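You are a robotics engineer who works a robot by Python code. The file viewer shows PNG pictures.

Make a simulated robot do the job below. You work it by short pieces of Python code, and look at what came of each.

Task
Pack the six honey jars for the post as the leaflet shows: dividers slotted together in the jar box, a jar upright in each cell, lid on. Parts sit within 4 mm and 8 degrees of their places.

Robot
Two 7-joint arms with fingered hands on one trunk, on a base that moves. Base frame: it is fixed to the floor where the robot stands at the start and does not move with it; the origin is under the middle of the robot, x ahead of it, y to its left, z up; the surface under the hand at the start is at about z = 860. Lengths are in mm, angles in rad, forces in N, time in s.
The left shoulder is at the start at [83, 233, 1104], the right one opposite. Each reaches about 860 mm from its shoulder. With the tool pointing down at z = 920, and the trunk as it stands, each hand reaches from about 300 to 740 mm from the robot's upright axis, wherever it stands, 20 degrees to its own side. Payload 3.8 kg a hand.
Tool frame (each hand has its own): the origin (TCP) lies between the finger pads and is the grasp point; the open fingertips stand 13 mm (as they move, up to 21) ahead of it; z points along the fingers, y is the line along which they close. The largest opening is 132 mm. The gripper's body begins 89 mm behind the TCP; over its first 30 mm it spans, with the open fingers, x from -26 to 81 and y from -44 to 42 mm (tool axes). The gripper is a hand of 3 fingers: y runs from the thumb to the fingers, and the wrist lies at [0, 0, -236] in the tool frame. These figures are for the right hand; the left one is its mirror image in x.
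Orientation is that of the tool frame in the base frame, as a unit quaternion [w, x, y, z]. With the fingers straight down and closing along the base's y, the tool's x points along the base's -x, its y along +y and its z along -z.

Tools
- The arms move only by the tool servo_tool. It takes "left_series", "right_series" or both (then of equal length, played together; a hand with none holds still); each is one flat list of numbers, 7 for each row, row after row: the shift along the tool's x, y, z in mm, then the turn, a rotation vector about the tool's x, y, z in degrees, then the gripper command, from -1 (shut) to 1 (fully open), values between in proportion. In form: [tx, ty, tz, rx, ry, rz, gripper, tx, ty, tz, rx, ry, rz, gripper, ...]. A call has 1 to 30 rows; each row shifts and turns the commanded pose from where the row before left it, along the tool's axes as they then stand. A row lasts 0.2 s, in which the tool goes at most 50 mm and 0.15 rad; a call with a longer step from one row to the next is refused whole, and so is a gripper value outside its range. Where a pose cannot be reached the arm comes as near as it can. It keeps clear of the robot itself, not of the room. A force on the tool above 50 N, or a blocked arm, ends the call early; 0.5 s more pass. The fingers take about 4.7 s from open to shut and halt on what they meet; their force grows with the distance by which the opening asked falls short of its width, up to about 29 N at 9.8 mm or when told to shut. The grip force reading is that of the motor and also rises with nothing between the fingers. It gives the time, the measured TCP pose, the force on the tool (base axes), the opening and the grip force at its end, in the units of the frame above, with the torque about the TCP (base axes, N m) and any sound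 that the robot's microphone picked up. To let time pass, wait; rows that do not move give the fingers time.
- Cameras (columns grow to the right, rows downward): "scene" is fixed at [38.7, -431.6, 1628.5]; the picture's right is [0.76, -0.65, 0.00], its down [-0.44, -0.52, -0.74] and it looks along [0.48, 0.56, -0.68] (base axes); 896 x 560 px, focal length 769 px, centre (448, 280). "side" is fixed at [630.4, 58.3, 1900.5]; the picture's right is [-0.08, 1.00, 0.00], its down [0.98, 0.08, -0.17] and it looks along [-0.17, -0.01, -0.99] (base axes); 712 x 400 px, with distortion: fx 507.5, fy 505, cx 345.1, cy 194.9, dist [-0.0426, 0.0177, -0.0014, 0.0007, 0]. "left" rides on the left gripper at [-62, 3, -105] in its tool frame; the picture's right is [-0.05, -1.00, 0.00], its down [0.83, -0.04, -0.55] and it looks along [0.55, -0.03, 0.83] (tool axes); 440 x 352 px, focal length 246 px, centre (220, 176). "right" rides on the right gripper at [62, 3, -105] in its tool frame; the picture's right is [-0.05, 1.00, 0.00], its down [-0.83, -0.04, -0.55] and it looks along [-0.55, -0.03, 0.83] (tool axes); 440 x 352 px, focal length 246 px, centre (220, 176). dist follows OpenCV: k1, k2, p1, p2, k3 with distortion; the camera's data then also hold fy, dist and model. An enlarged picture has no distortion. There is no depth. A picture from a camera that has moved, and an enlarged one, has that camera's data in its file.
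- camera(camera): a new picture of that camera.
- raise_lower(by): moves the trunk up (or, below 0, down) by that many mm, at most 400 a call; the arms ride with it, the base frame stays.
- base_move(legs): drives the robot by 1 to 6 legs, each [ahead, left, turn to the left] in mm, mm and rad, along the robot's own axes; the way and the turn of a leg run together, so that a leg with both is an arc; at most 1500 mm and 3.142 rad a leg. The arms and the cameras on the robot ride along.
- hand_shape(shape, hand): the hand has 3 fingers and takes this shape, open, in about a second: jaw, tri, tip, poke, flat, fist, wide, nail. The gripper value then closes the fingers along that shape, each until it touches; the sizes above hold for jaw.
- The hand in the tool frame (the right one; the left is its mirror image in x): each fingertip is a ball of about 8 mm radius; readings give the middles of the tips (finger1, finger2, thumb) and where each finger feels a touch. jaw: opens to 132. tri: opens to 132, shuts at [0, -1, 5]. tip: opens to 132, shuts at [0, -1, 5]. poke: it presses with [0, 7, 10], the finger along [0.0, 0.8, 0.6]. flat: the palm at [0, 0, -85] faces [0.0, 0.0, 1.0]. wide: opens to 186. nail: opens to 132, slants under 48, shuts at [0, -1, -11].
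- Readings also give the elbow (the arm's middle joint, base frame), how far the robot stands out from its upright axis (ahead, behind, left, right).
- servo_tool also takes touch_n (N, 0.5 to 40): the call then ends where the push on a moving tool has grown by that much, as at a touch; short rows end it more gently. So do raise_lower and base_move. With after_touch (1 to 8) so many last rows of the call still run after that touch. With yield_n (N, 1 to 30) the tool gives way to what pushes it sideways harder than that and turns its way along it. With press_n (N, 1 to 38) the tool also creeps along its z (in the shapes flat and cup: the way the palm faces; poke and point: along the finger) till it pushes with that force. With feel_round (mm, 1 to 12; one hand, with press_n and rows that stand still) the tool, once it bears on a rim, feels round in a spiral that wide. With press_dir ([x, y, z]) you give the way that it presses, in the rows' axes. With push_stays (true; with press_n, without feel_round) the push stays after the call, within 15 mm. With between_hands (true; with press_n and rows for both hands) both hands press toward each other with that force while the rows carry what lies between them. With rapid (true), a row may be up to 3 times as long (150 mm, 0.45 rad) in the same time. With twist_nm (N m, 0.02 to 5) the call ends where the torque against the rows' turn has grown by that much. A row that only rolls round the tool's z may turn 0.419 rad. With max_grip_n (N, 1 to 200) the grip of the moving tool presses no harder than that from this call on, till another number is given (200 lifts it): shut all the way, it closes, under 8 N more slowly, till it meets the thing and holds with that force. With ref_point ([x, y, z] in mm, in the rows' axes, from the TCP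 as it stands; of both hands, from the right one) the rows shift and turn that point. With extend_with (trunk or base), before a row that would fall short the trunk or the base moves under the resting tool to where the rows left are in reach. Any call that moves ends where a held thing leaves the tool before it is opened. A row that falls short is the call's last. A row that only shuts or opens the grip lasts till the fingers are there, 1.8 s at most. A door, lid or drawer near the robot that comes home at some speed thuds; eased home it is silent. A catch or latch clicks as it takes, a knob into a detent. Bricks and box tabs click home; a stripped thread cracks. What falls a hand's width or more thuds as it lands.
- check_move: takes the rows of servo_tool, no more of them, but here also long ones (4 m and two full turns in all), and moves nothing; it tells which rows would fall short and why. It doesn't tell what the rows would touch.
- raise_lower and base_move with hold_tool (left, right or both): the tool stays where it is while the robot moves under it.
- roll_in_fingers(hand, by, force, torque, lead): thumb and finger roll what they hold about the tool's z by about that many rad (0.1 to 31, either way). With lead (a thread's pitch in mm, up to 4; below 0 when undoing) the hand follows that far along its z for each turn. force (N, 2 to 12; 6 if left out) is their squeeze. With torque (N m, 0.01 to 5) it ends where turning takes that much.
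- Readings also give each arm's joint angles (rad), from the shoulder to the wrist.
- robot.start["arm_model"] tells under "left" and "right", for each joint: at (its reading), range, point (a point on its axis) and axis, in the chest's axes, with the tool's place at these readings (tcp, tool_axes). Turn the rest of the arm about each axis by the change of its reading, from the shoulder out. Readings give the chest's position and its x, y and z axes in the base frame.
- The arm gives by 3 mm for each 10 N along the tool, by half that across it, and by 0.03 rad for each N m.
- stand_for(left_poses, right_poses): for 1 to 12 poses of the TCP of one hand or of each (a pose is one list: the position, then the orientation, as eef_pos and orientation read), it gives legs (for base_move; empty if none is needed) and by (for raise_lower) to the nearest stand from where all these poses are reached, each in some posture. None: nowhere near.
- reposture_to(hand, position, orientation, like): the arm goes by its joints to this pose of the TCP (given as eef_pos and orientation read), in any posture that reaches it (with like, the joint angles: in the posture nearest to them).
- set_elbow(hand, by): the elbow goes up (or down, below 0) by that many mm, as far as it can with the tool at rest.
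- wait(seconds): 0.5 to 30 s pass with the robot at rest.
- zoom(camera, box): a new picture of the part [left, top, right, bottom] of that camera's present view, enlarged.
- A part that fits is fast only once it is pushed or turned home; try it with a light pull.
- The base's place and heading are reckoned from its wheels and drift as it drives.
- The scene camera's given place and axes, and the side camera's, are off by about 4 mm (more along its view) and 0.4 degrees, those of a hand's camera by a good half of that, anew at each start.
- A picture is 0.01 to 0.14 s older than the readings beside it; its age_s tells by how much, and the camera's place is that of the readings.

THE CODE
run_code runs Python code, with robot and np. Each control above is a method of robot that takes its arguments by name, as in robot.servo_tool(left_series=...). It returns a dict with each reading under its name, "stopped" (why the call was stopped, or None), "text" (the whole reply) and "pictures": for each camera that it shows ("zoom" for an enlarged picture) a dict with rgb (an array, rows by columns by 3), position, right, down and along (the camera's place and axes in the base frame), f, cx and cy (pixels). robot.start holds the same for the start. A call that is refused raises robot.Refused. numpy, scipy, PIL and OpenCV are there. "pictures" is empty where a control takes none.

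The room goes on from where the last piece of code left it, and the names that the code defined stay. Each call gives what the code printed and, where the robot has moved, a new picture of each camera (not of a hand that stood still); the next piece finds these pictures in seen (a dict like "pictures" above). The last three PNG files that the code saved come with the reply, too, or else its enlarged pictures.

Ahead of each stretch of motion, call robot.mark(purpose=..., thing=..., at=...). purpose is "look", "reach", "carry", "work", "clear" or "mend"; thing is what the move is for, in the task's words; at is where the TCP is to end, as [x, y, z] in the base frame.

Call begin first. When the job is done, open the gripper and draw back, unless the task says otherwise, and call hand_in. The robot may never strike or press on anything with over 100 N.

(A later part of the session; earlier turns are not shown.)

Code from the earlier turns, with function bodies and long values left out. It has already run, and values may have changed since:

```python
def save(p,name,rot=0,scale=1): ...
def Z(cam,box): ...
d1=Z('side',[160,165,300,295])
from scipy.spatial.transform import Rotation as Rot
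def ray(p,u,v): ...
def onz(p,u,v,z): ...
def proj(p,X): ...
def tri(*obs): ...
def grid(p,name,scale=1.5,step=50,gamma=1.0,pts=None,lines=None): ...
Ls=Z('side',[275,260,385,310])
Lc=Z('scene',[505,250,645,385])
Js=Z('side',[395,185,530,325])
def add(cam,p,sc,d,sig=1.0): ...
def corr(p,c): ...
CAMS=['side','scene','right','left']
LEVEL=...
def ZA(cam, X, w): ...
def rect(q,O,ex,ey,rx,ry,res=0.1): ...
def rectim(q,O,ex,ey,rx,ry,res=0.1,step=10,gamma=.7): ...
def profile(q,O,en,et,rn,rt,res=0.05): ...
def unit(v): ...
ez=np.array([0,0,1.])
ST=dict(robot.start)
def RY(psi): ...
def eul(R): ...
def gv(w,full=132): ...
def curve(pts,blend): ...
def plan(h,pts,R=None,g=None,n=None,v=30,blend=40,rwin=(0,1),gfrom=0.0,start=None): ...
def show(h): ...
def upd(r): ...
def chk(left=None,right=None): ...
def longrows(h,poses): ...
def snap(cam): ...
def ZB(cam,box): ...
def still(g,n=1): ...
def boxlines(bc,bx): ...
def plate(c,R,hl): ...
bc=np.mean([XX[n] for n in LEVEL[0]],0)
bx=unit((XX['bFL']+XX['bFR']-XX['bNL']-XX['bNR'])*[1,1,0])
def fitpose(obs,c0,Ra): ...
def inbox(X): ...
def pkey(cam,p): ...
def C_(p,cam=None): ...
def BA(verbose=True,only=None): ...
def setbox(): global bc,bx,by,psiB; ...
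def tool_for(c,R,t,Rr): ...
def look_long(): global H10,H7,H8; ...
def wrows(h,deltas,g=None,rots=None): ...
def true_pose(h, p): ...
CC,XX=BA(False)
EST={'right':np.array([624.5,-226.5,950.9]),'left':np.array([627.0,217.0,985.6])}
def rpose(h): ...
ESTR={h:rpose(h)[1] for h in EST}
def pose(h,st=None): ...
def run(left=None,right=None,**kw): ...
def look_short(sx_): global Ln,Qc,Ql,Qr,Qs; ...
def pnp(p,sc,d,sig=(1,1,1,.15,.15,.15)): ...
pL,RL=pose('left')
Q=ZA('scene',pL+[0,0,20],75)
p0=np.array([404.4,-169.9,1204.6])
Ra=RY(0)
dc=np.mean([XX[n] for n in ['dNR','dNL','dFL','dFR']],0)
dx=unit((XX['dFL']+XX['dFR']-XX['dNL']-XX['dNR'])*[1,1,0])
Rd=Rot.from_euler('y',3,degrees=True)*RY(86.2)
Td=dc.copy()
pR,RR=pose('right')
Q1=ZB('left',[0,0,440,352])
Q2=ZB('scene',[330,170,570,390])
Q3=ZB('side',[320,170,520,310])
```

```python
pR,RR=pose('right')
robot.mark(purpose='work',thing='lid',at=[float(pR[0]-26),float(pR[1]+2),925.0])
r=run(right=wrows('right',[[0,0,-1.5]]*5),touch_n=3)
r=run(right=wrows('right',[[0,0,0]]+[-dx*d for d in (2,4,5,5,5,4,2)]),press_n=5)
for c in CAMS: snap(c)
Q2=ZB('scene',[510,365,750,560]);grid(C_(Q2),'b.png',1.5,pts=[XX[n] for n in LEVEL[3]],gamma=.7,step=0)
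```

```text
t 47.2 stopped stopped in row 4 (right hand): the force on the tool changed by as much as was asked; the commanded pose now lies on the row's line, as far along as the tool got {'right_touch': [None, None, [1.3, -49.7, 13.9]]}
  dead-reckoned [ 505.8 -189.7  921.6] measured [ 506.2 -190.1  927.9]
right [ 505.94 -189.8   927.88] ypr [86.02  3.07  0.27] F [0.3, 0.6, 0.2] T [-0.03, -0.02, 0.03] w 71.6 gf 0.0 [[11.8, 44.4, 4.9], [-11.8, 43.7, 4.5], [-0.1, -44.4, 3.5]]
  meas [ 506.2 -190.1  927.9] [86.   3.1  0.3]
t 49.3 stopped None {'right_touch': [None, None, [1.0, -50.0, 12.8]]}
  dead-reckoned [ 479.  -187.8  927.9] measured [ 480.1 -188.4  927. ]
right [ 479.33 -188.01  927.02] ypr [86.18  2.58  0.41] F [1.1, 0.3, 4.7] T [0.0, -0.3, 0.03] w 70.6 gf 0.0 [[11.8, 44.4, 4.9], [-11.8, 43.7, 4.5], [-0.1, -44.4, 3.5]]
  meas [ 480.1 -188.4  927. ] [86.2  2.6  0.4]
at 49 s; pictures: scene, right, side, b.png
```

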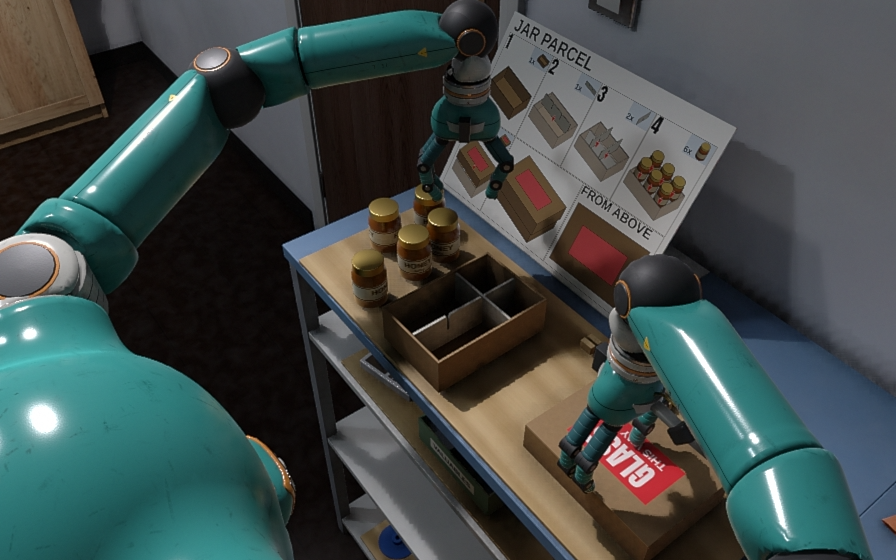

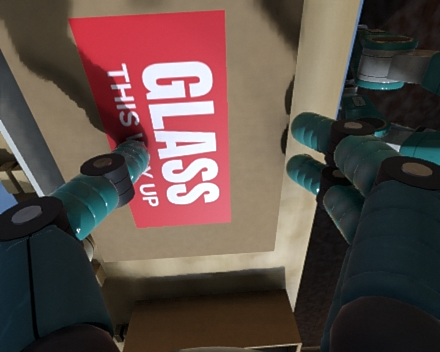

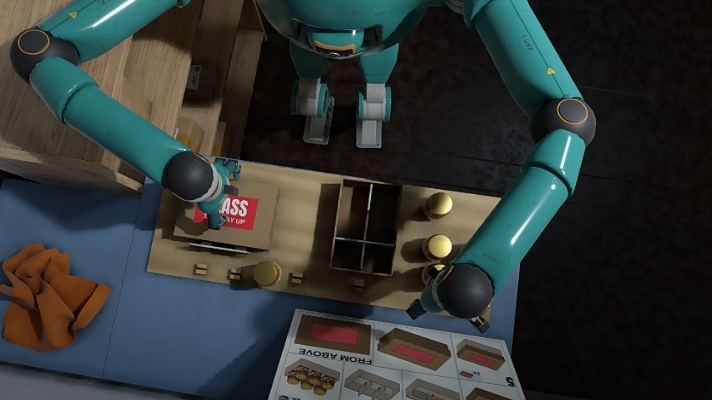

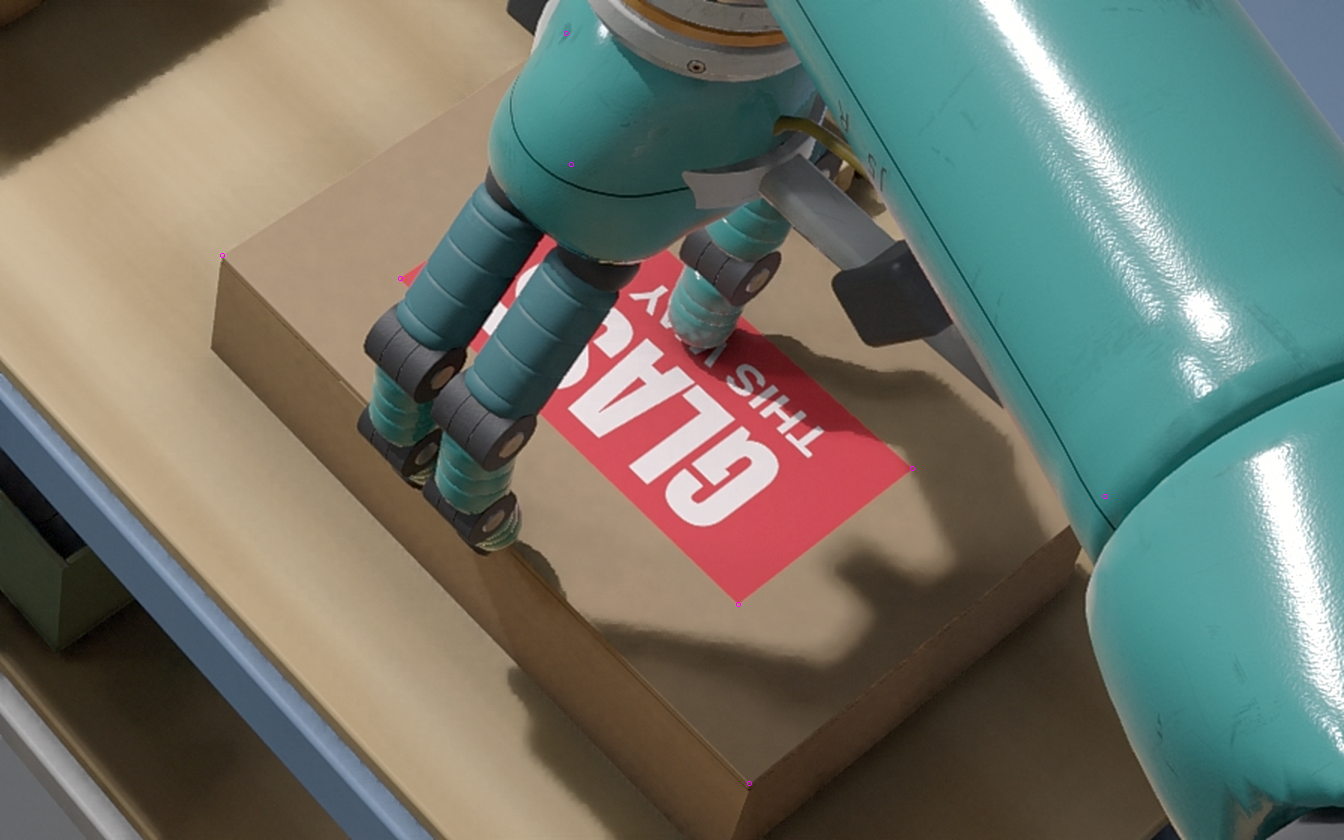

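```python
dy=np.cross(ez,dx);psiD=np.degrees(np.arctan2(dy[1],dy[0]))
G=dc-dy*72-dx*0.4;print(G,psiD,[(XX[n]-dc)@dx for n in ['dNR','dNL','dFL','dFR']],(XX['AR']-dc)@dy)
robot.mark(purpose='mend',thing='lid',at=[float(G[0]),float(G[1]),907.0])
pR,RR=pose('right')
r=run(right=np.r_[wrows('right',[[0,0,6]]),plan('right',[[pR[0],pR[1],942],[G[0],G[1],942],[G[0],G[1],931]],RY(psiD),1,n=11,blend=15,start=(pR+[0,0,6],RR))])
for c in CAMS: snap(c)
Q1=ZB('right',[0,0,440,352]);grid(C_(Q1),'a.png',3,pts=[XX[n] for n in LEVEL[3]],gamma=.8,step=0)
```

```text
[ 500.4 -261.5  911.6] 85.84226105922185 [np.float64(-64.3425494384469), np.float64(-64.33257750487637), np.float64(64.26561690559622), np.float64(64.4095100377271)] -56.04423785797312
t 52.0 stopped None {}
right [ 500.5  -261.52  930.3 ] ypr [85.97  0.46 -0.21] F [0.4, -0.6, -0.7] T [0.02, 0.01, -0.01] w 131.4 gf 0.0 [[11.9, 73.7, 5.4], [-11.7, 74.4, 4.9], [0.1, -74.4, 3.4]]
  meas [ 500.6 -261.5  928.7] [86.   0.7 -0.3]
at 52 s; pictures: scene, right, side, a.png
```

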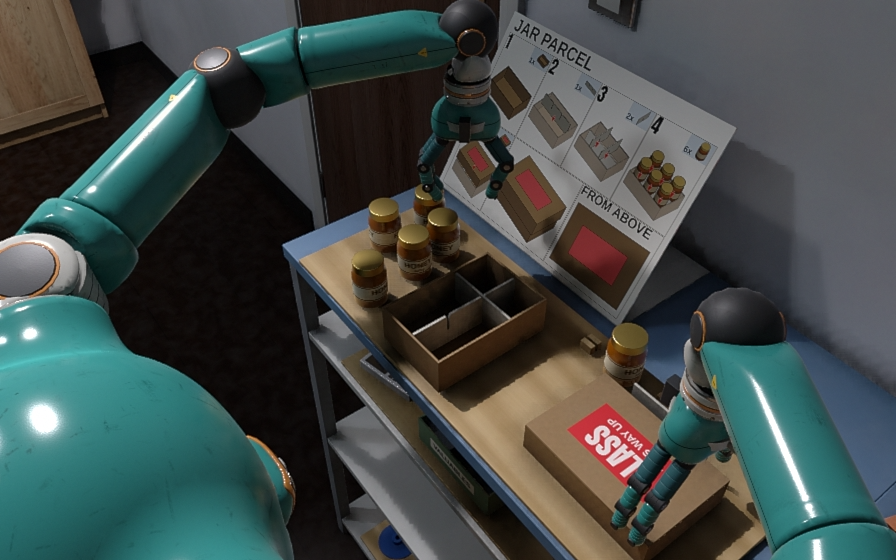

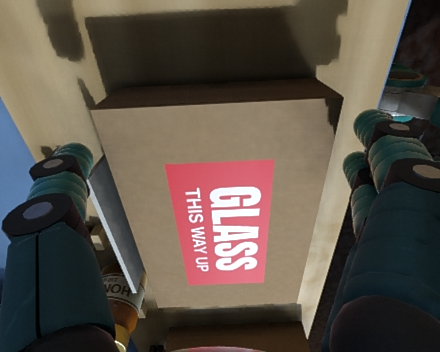

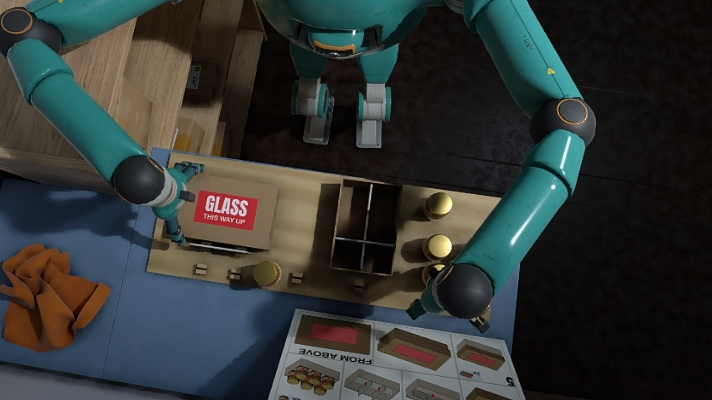

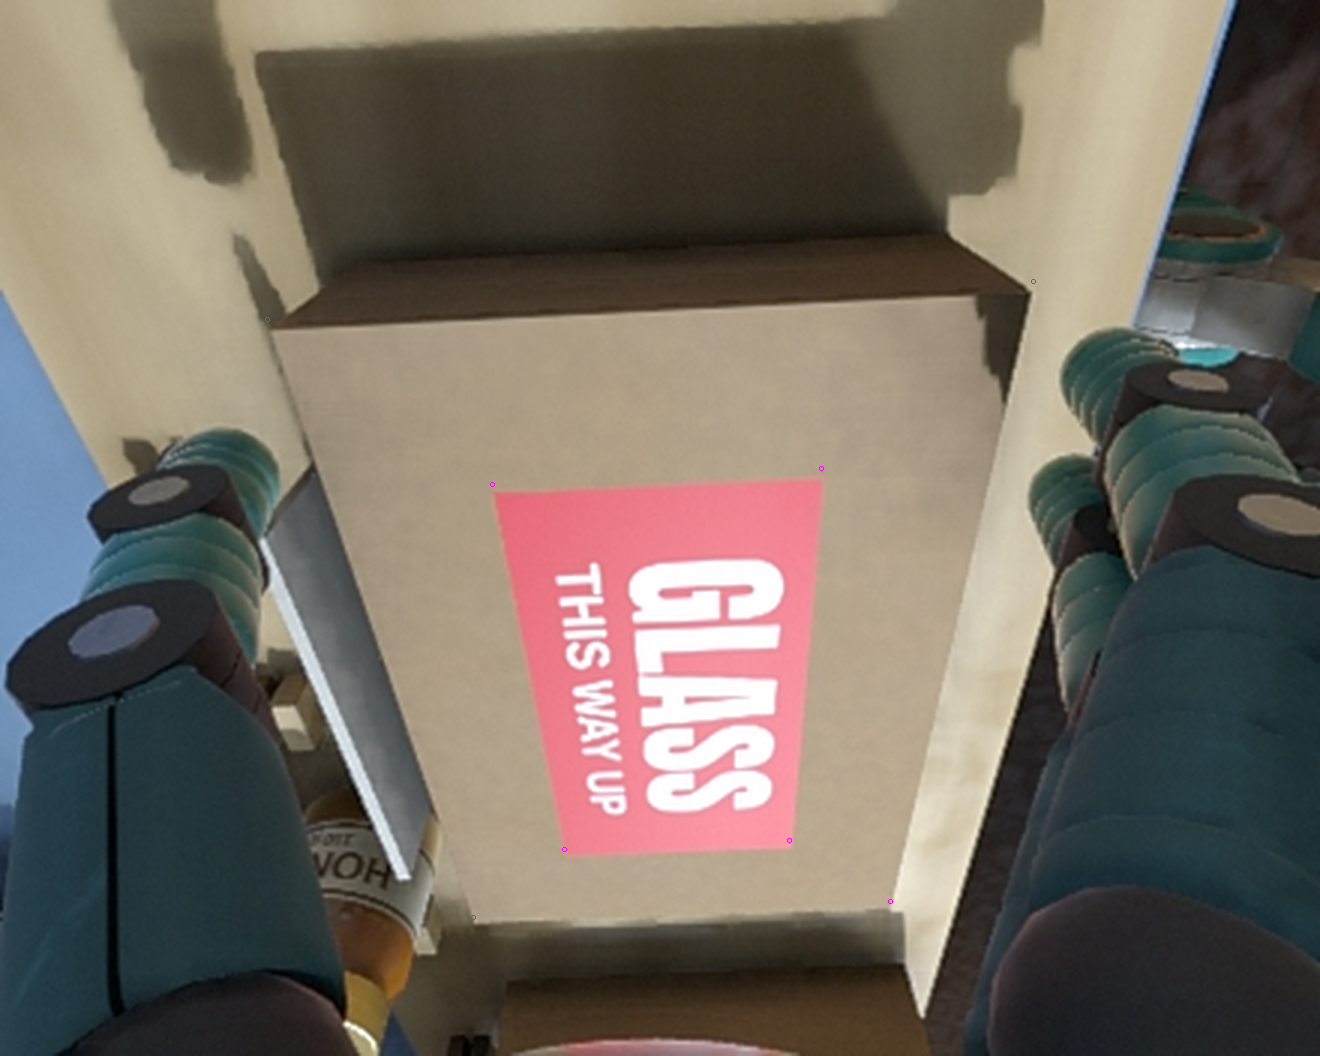

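```python
EST['right'][2]=929.3
r=run(right=wrows('right',[[0,0,-d] for d in (4,5,5,5,3)]),touch_n=3)
if not r['stopped']:
    r=run(right=still(-1),max_grip_n=10)
```

```text
t 53.4 stopped None {'right_touch': [None, None, [0.7, -64.9, -4.7]]}
right [ 500.26 -261.65  907.17] ypr [86.01  0.6  -0.27] F [0.7, -0.2, 0.8] T [0.02, -0.03, 0.0] w 131.4 gf 0.1 [[11.9, 73.7, 5.4], [-11.7, 74.4, 4.9], [0.1, -74.4, 3.4]]
  meas [ 499.7 -262.   906.9] [86.   0.7 -0.3]
t 54.5 stopped None {'left_mean force': [-0.1, 0.02, 0.21], 'right_mean force': [-0.13, -0.06, 0.54], 'right_touch': [[12.5, 64.0, -1.1], [-11.5, 64.1, -3.2], [0.5, -64.5, -4.6]]}
right [ 500.12 -261.76  907.06] ypr [86.02  0.64 -0.29] F [1.2, 0.0, 0.7] T [0.01, 0.02, 0.0] w 128.7 gf 9.9 [[12.3, 70.3, 5.0], [-11.9, 70.7, 6.4], [0.3, -72.8, 5.2]]
  meas [ 499.8 -262.   906.8] [86.   0.7 -0.3]
at 55 s; pictures: scene, right, side
```

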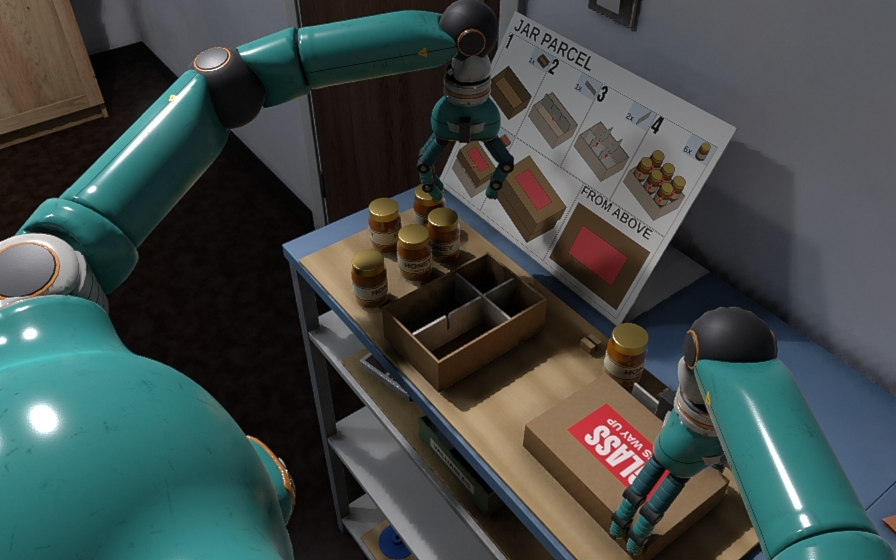

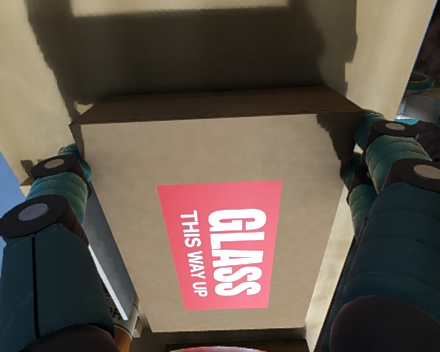

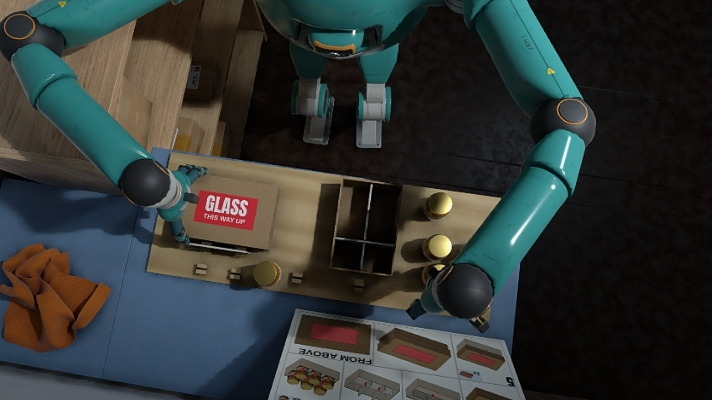

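```python
S0=robot.start['pictures']
X,e=tri((C_(S0['right'],'right'),103,92),(C_(S0['side'],'side'),143,183));print('shelf corner',X,e)
if X[1]<-360 or X[2]<950:
    pR,RR=pose('right');robot.mark(purpose='work',thing='lid',at=[float(v) for v in pR-dx*26])
    r=run(right=wrows('right',[-dx*d+[0,0,z] for d,z in zip((2,4,5,5,5,3,2),(.5,0,0,0,0,0,-.3))]),touch_n=6)
```

```text
shelf corner [ 455.6 -384.3  858. ] [1.33, 1.33]
t 56.4 stopped None {'right_touch': [[12.3, 64.3, -1.0], [-11.4, 63.7, -3.1], [0.7, -65.4, -3.3]]}
right [ 474.12 -260.05  907.18] ypr [85.91  0.65 -0.3 ] F [0.4, 0.4, 1.0] T [0.01, -0.02, -0.02] w 129.6 gf 10.6 [[11.9, 70.0, 5.9], [-11.9, 70.7, 6.4], [0.3, -72.8, 5.2]]
  meas [ 474.  -260.5  907. ] [85.9  0.7 -0.3]
at 56 s; pictures: scene, right, side
```

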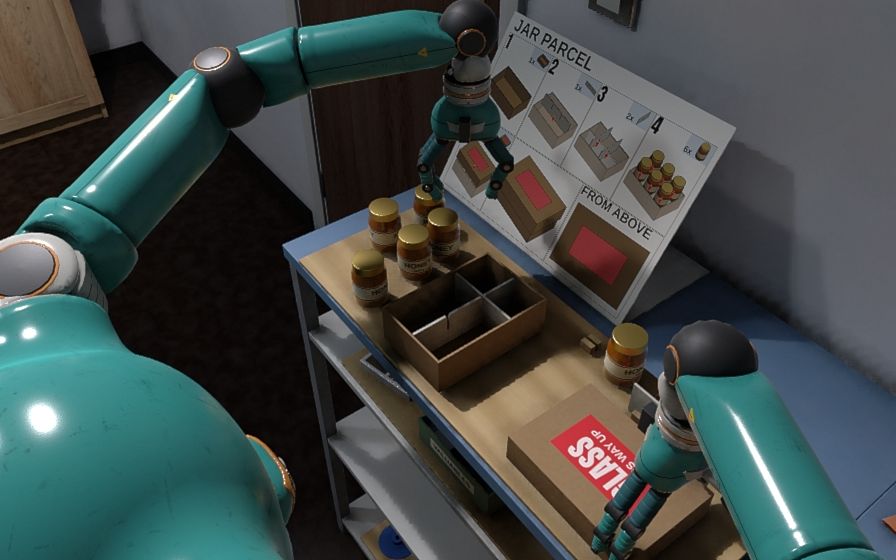

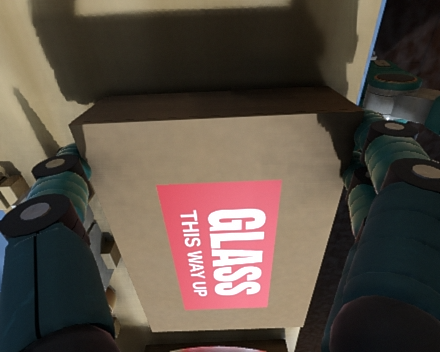

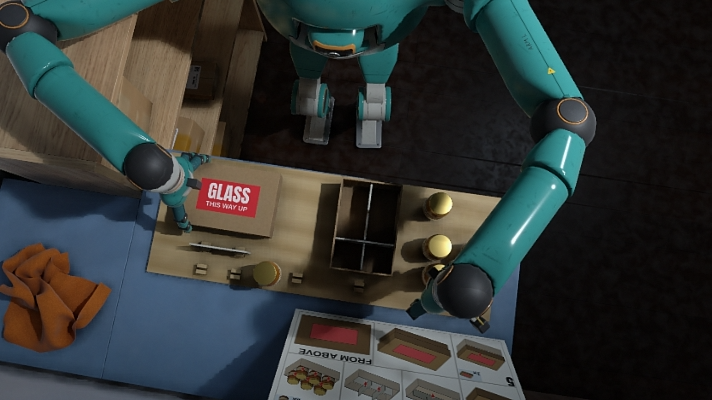

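```python
pR,RR=pose('right');robot.mark(purpose='clear',thing='lid',at=[float(pR[0]),float(pR[1]),935.0])
r=run(right=np.r_[still(1),wrows('right',[[0,0,4],[0,0,8],[0,0,14]],g=1)])
sA=(XX['AL']+XX['AR'])/2;sxA=unit((XX['AL']-XX['AR'])*[1,1,0]);psiA=np.degrees(np.arctan2(sxA[1],sxA[0]))
gA=sA-sxA*29.3;gA[2]=910;print(gA,psiA)
robot.mark(purpose='reach',thing='short divider',at=[float(v) for v in gA])
pR,RR=pose('right')
r=run(right=plan('right',[[pR[0],pR[1],958],[gA[0],gA[1],958],[gA[0],gA[1],942]],RY(psiA),gv(18),n=19,blend=18))
for c in CAMS: snap(c)
Q1=ZB('right',[60,0,440,304]);grid(C_(Q1),'a.png',3,pts=[XX['AL'],XX['AR']],gamma=.8,step=0)
Q2=ZB('scene',[490,320,750,560]);grid(C_(Q2),'b.png',1.5,pts=[XX['AL'],XX['AR'],XX['j6']],gamma=.7,step=0)
```

```text
t 57.7 stopped None {'right_touch': [[12.4, 65.4, -2.7], [-11.5, 64.8, -0.5], [0.3, -63.9, -4.1]]}
right [ 473.93 -260.14  933.08] ypr [86.    0.66 -0.3 ] F [-0.1, -0.1, -0.8] T [-0.03, 0.01, 0.03] w 131.9 gf 0.1 [[12.0, 73.1, 4.6], [-11.9, 72.6, 6.4], [0.5, -74.3, 5.0]]
  meas [ 473.5 -260.4  932.9] [86.   0.7 -0.3]
[ 579.9 -223.9  910. ] 86.43642951179434
t 62.0 stopped None {'right_touch': [[10.8, 66.1, -2.5], [-11.9, 68.9, 0.4], [0.9, -62.5, 3.4]]}
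  dead-reckoned [ 579.9 -223.9  942. ] measured [ 574.8 -223.8  942.8]
right [ 574.83 -223.8   942.84] ypr [87.08  0.81 -0.14] F [-10.6, -2.6, 3.3] T [0.06, 0.29, 0.51] w 129.6 gf 9.9 [[12.0, 73.1, 4.6], [-12.4, 75.3, 5.0], [-0.4, -69.0, 6.4]]
  meas [ 574.8 -223.8  942.8] [87.1  0.8 -0.1]
at 62 s; pictures: scene, right, side, a.png, b.png
```

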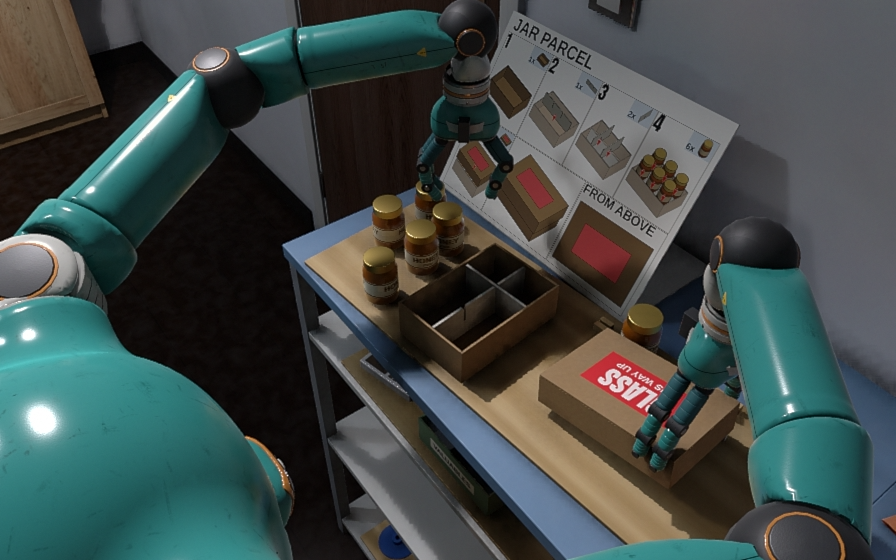

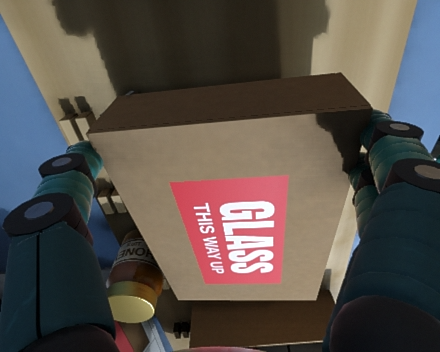

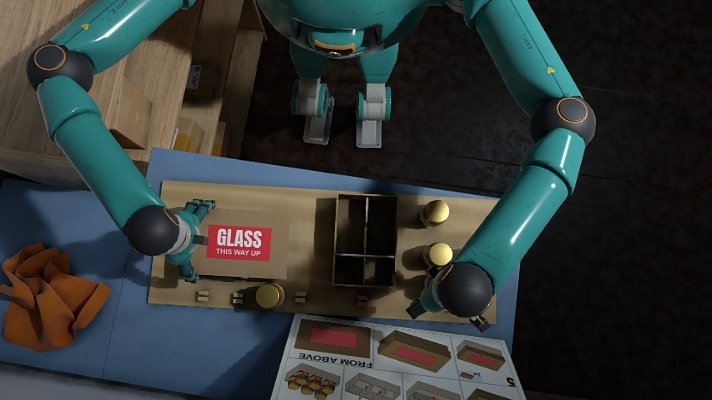

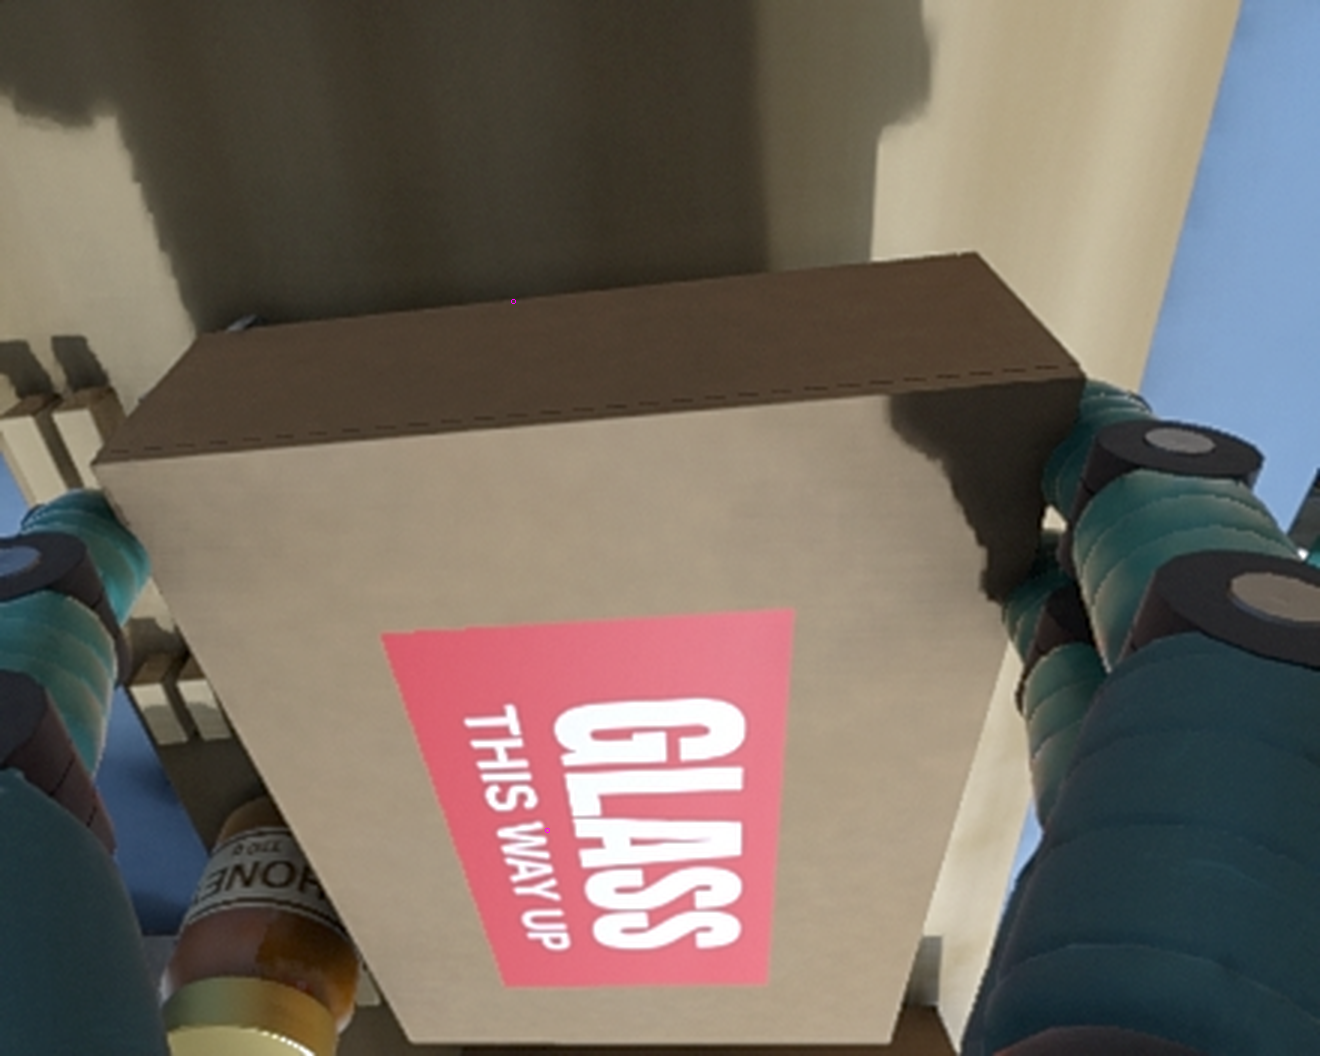

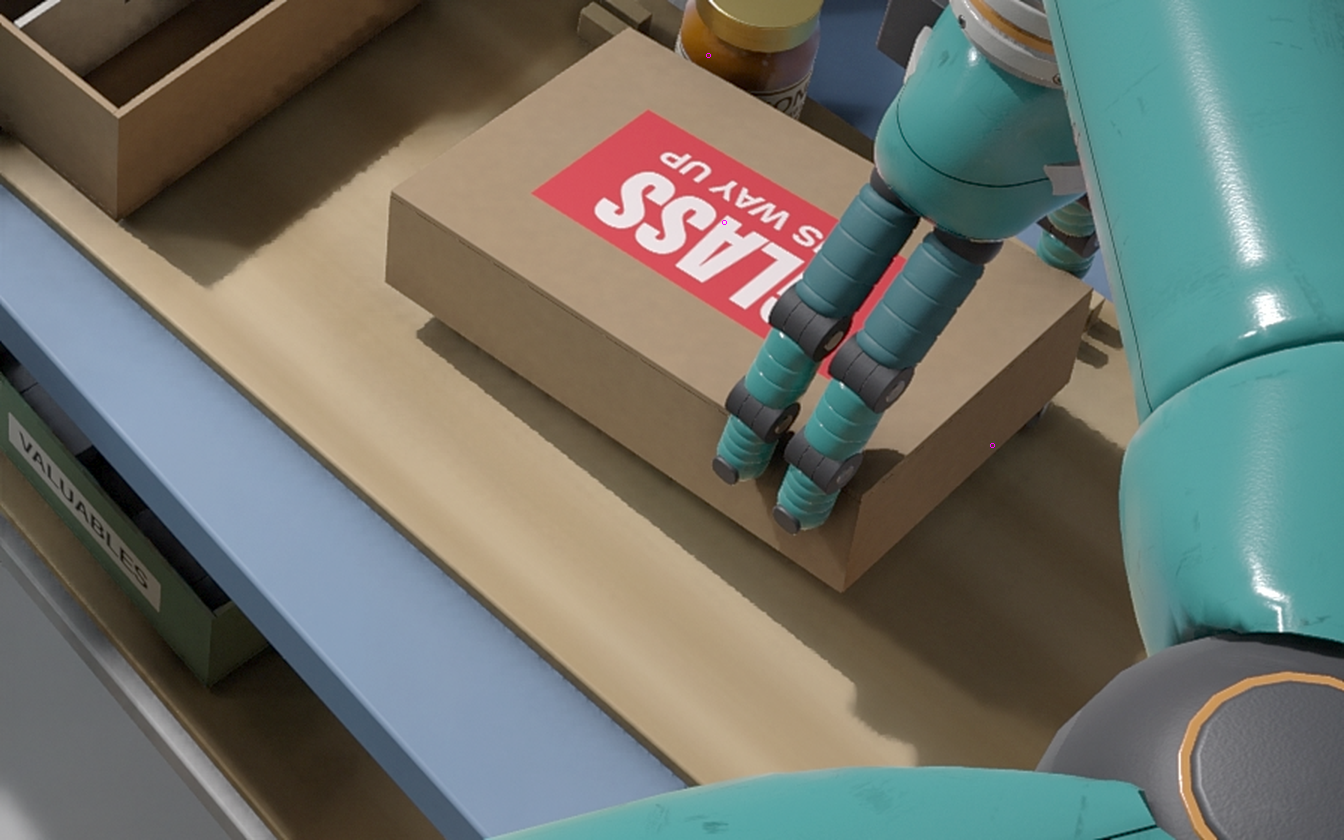

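```python
Q1=ZB('side',[140,170,330,320]);grid(C_(Q1),'a.png',1.8,gamma=.6,step=0)
Q2=ZB('side',[280,170,540,360]);grid(C_(Q2),'b.png',1.8,gamma=.6,step=0)
Q3=ZB('side',[180,255,300,320]);grid(C_(Q3),'c.png',1.8,gamma=.6,step=0)
```

```text
at 62 s; pictures: a.png, b.png, c.png
```

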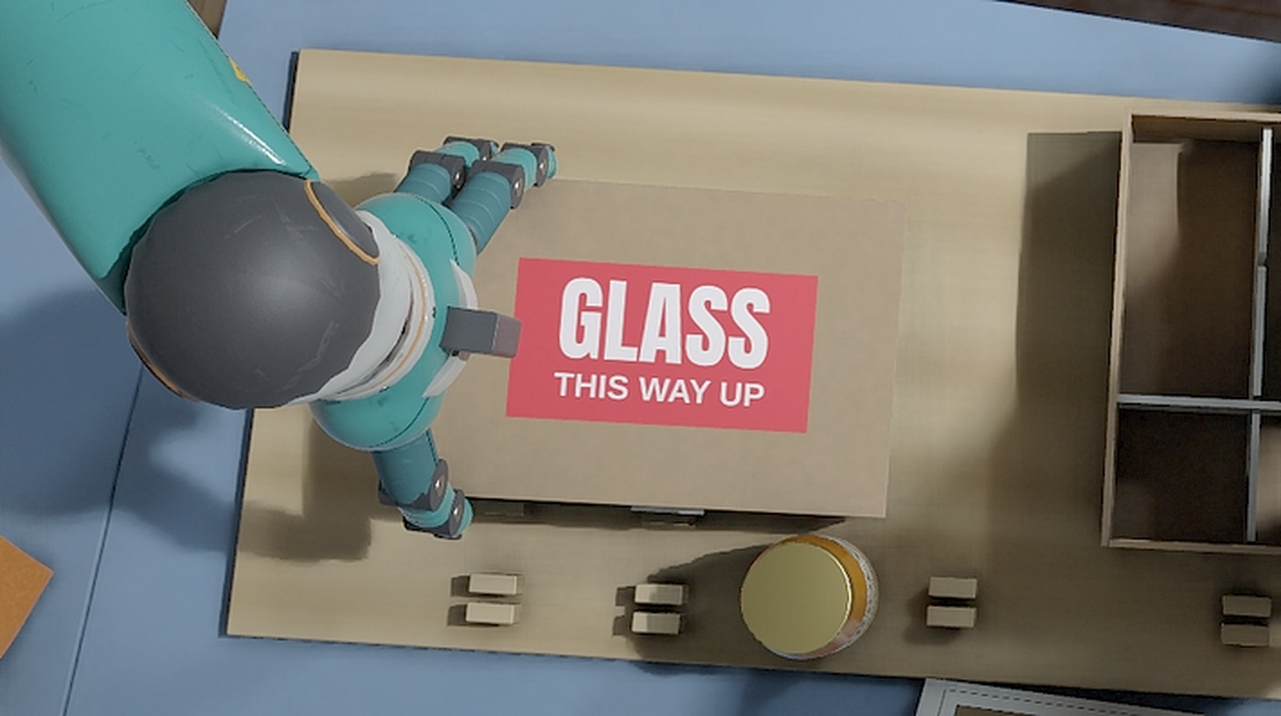

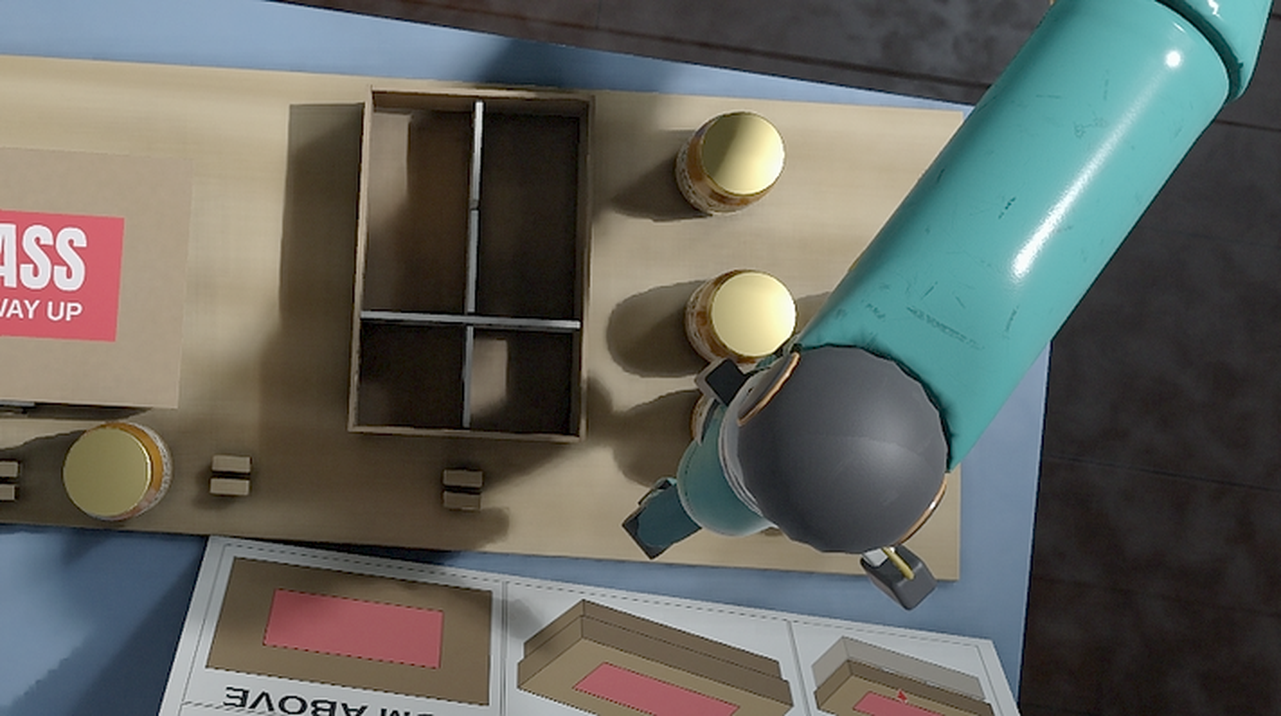

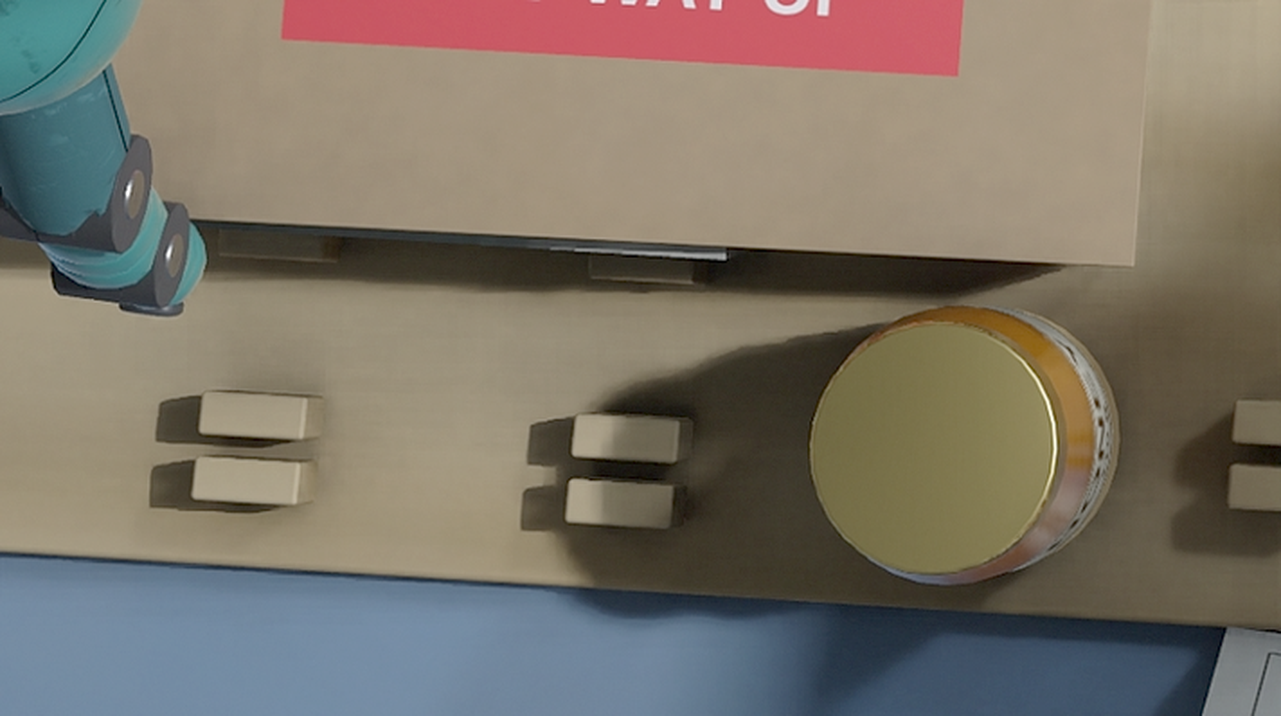

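```python
q0=C_(S0['side'],'side');q1=C_(Q1);q2=C_(Q2);zm=870
old=np.array([onz(q0,171,152,zm),onz(C_(d1,'side'),151/1.5,492/1.5,zm),onz(C_(Js,'side'),776/1.8,696/1.8,zm),XX['matNL']])
new=np.array([onz(q1,301/1.8,48/1.8,zm),onz(q1,227/1.8,634/1.8,zm),onz(q2,959/1.8,579/1.8,zm),onz(q2,963/1.8,113/1.8,zm)])
print(old,new,new-old,(new-old).mean(0),sep='\n')
print('leaflet',onz(C_(Ls,'side'),243/1.8,635/1.8,866),onz(q2,211/1.8,536/1.8,866),onz(q0,504,341,866),onz(q2,991/1.8,638/1.8,866))
nb=np.array([onz(q2,u/1.8,v/1.8,927.7) for u,v in [(368,86),(595,96),(584,441),(349,432)]]);print(nb,nb.mean(0)-bc)
Qr=ZB('right',[60,0,440,304]);Qc=ZB('scene',[490,320,750,560]);qr=C_(Qr);qc=C_(Qc);q3=C_(Q3)
# lid frame like the right tool: x to -y (right end), y to near side, z down
ob=[(qr,3,(93.6,-64.3,0),(95,466)),(qr,3,(93.6,64.3,0),(1086,377)),(qr,3,(93.6,64.3,42),(975,253)),(qr,3,(-93.6,64.3,0),(892,1043)),(qr,3,(-93.6,-64.3,0),(411,1043)),
(qc,1.5,(-93.6,64.3,0),(391,192)),(qc,1.5,(-93.6,64.3,42),(386,282)),(qc,1.5,(-93.6,-64.3,0),(630,28)),(qc,1.5,(93.6,64.3,42),(843,592)),(qc,1.5,(93.6,-64.3,0),(1092,290)),
(q3,1.8,(-93.6,-64.3,0),(1134,265)),(q1,1.8,(-93.6,64.3,0),(905,201))]
pR,RR=pose('right')
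cD,RD=fitpose(ob,pR+RR.apply([-72,0,-4]),RR);print(cD,eul(RD),RR.inv().apply(cD-pR),np.degrees((RR.inv()*RD).as_rotvec()))
print(cD+RD.apply([[93.6,-64.3,42],[-93.6,-64.3,42],[93.6,64.3,42],[-93.6,64.3,42]]))
```

```text
[[ 386.2 -331.   870. ]
 [ 640.7 -346.7  870. ]
 [ 682.8  348.5  870. ]
 [ 429.9  364.4  869.4]]
[[ 448.1 -339.8  870. ]
 [ 701.6 -335.1  870. ]
 [ 687.4  361.3  870. ]
 [ 435.6  356.6  870. ]]
[[61.8 -8.8  0. ]
 [60.9 11.5  0. ]
 [ 4.6 12.8  0. ]
 [ 5.7 -7.8  0.6]]
[33.3  1.9  0.2]
leaflet [687.7 -37.7 866. ] [696.9 -38.1 866. ] [719.  380.4 866. ] [716.8 380.2 866. ]
[[456.8  27.7 927.7]
 [452.7 147.  927.7]
 [631.1 152.2 927.7]
 [636.   32.7 927.7]] [27.6  0.4  0.6]
res [-1.2 -1.4  0.4 -2.2  0.1 -1.8  0.7 -0.7  0.7 -0.2  0.1 -0.5 -0.2 -0.4 -0.6 -0.2 -0.4 -0.   0.2 -0.5  0.6  0.9  1.   1.1]
[ 570.7 -150.6  933.6] [91.9  4.4 -6.8] [-73.    7.8   9.2] [-3.5  6.7 -4.5]
[[ 634.6 -246.9  897.7]
 [ 628.4  -61.1  875.9]
 [ 506.5 -250.   908. ]
 [ 500.2  -64.2  886.3]]
at 62 s; pictures: 186_zoom.png, 187_zoom.png
```

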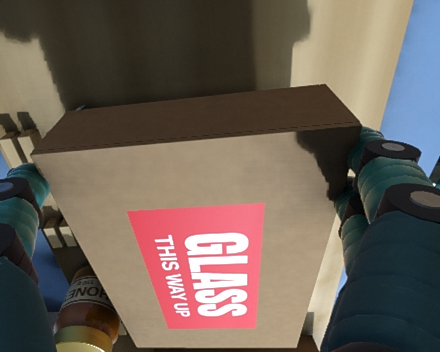

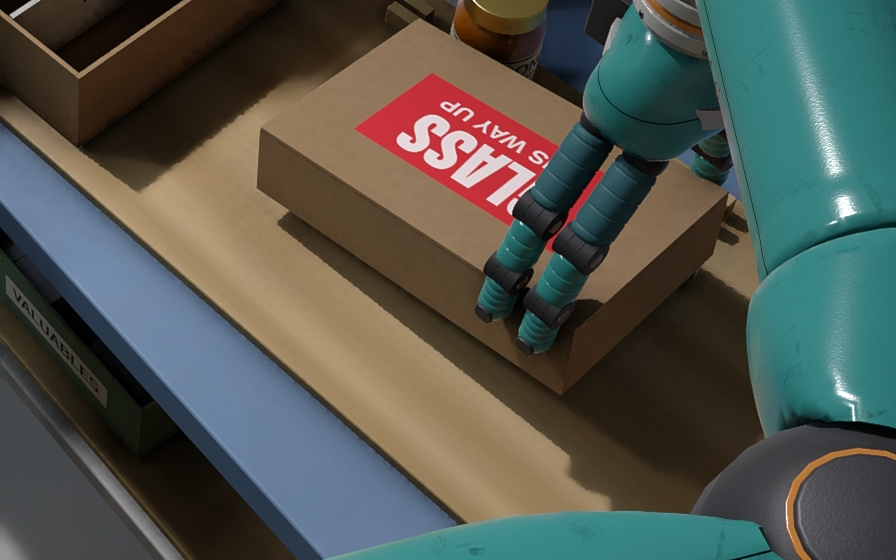

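```python
robot.mark(purpose='mend',thing='lid',at=[517.0,-260.0,910.0])
EST['right']=np.array([579.9,-223.9,942.0]);ESTR['right']=RY(86.4)*Rot.identity()
ds=[[-2,0,0],[-4,0,0],[-6,0,0],[-8,-2,0],[-10,-6,0],[-10,-8,0],[-9,-8,0],[-7,-6,0],[-4,-4,0],[-2,-2,0]]
r=run(right=wrows('right',ds,g=-1,rots=[[0,0,0]]*3+[[0.6,-0.3,0]]*7))
for c in CAMS: snap(c)
Qr=ZB('right',[0,0,440,352]);grid(C_(Qr),'a.png',3,gamma=.8,step=0)
Qc=ZB('scene',[490,320,750,560]);grid(C_(Qc),'b.png',1.5,gamma=.7,step=0)
Qs=ZB('side',[140,170,330,320]);grid(C_(Qs),'c.png',1.8,gamma=.6,step=0)
```

```text
t 64.5 stopped None {'right_touch': [[11.2, 61.6, 0.6], [-12.5, 62.6, 2.1], [1.1, -67.5, 2.5]]}
right [ 517.74 -259.75  941.95] ypr [86.45 -2.2   4.16] F [0.6, -0.4, 0.0] T [0.0, 0.0, 0.02] w 129.6 gf 9.6 [[11.5, 69.9, 7.2], [-12.0, 69.0, 7.5], [-0.4, -73.6, 4.0]]
  meas [ 517.4 -259.4  941.8] [86.4 -2.2  4.1]
at 65 s; pictures: scene, right, side, a.png, b.png, c.png
```

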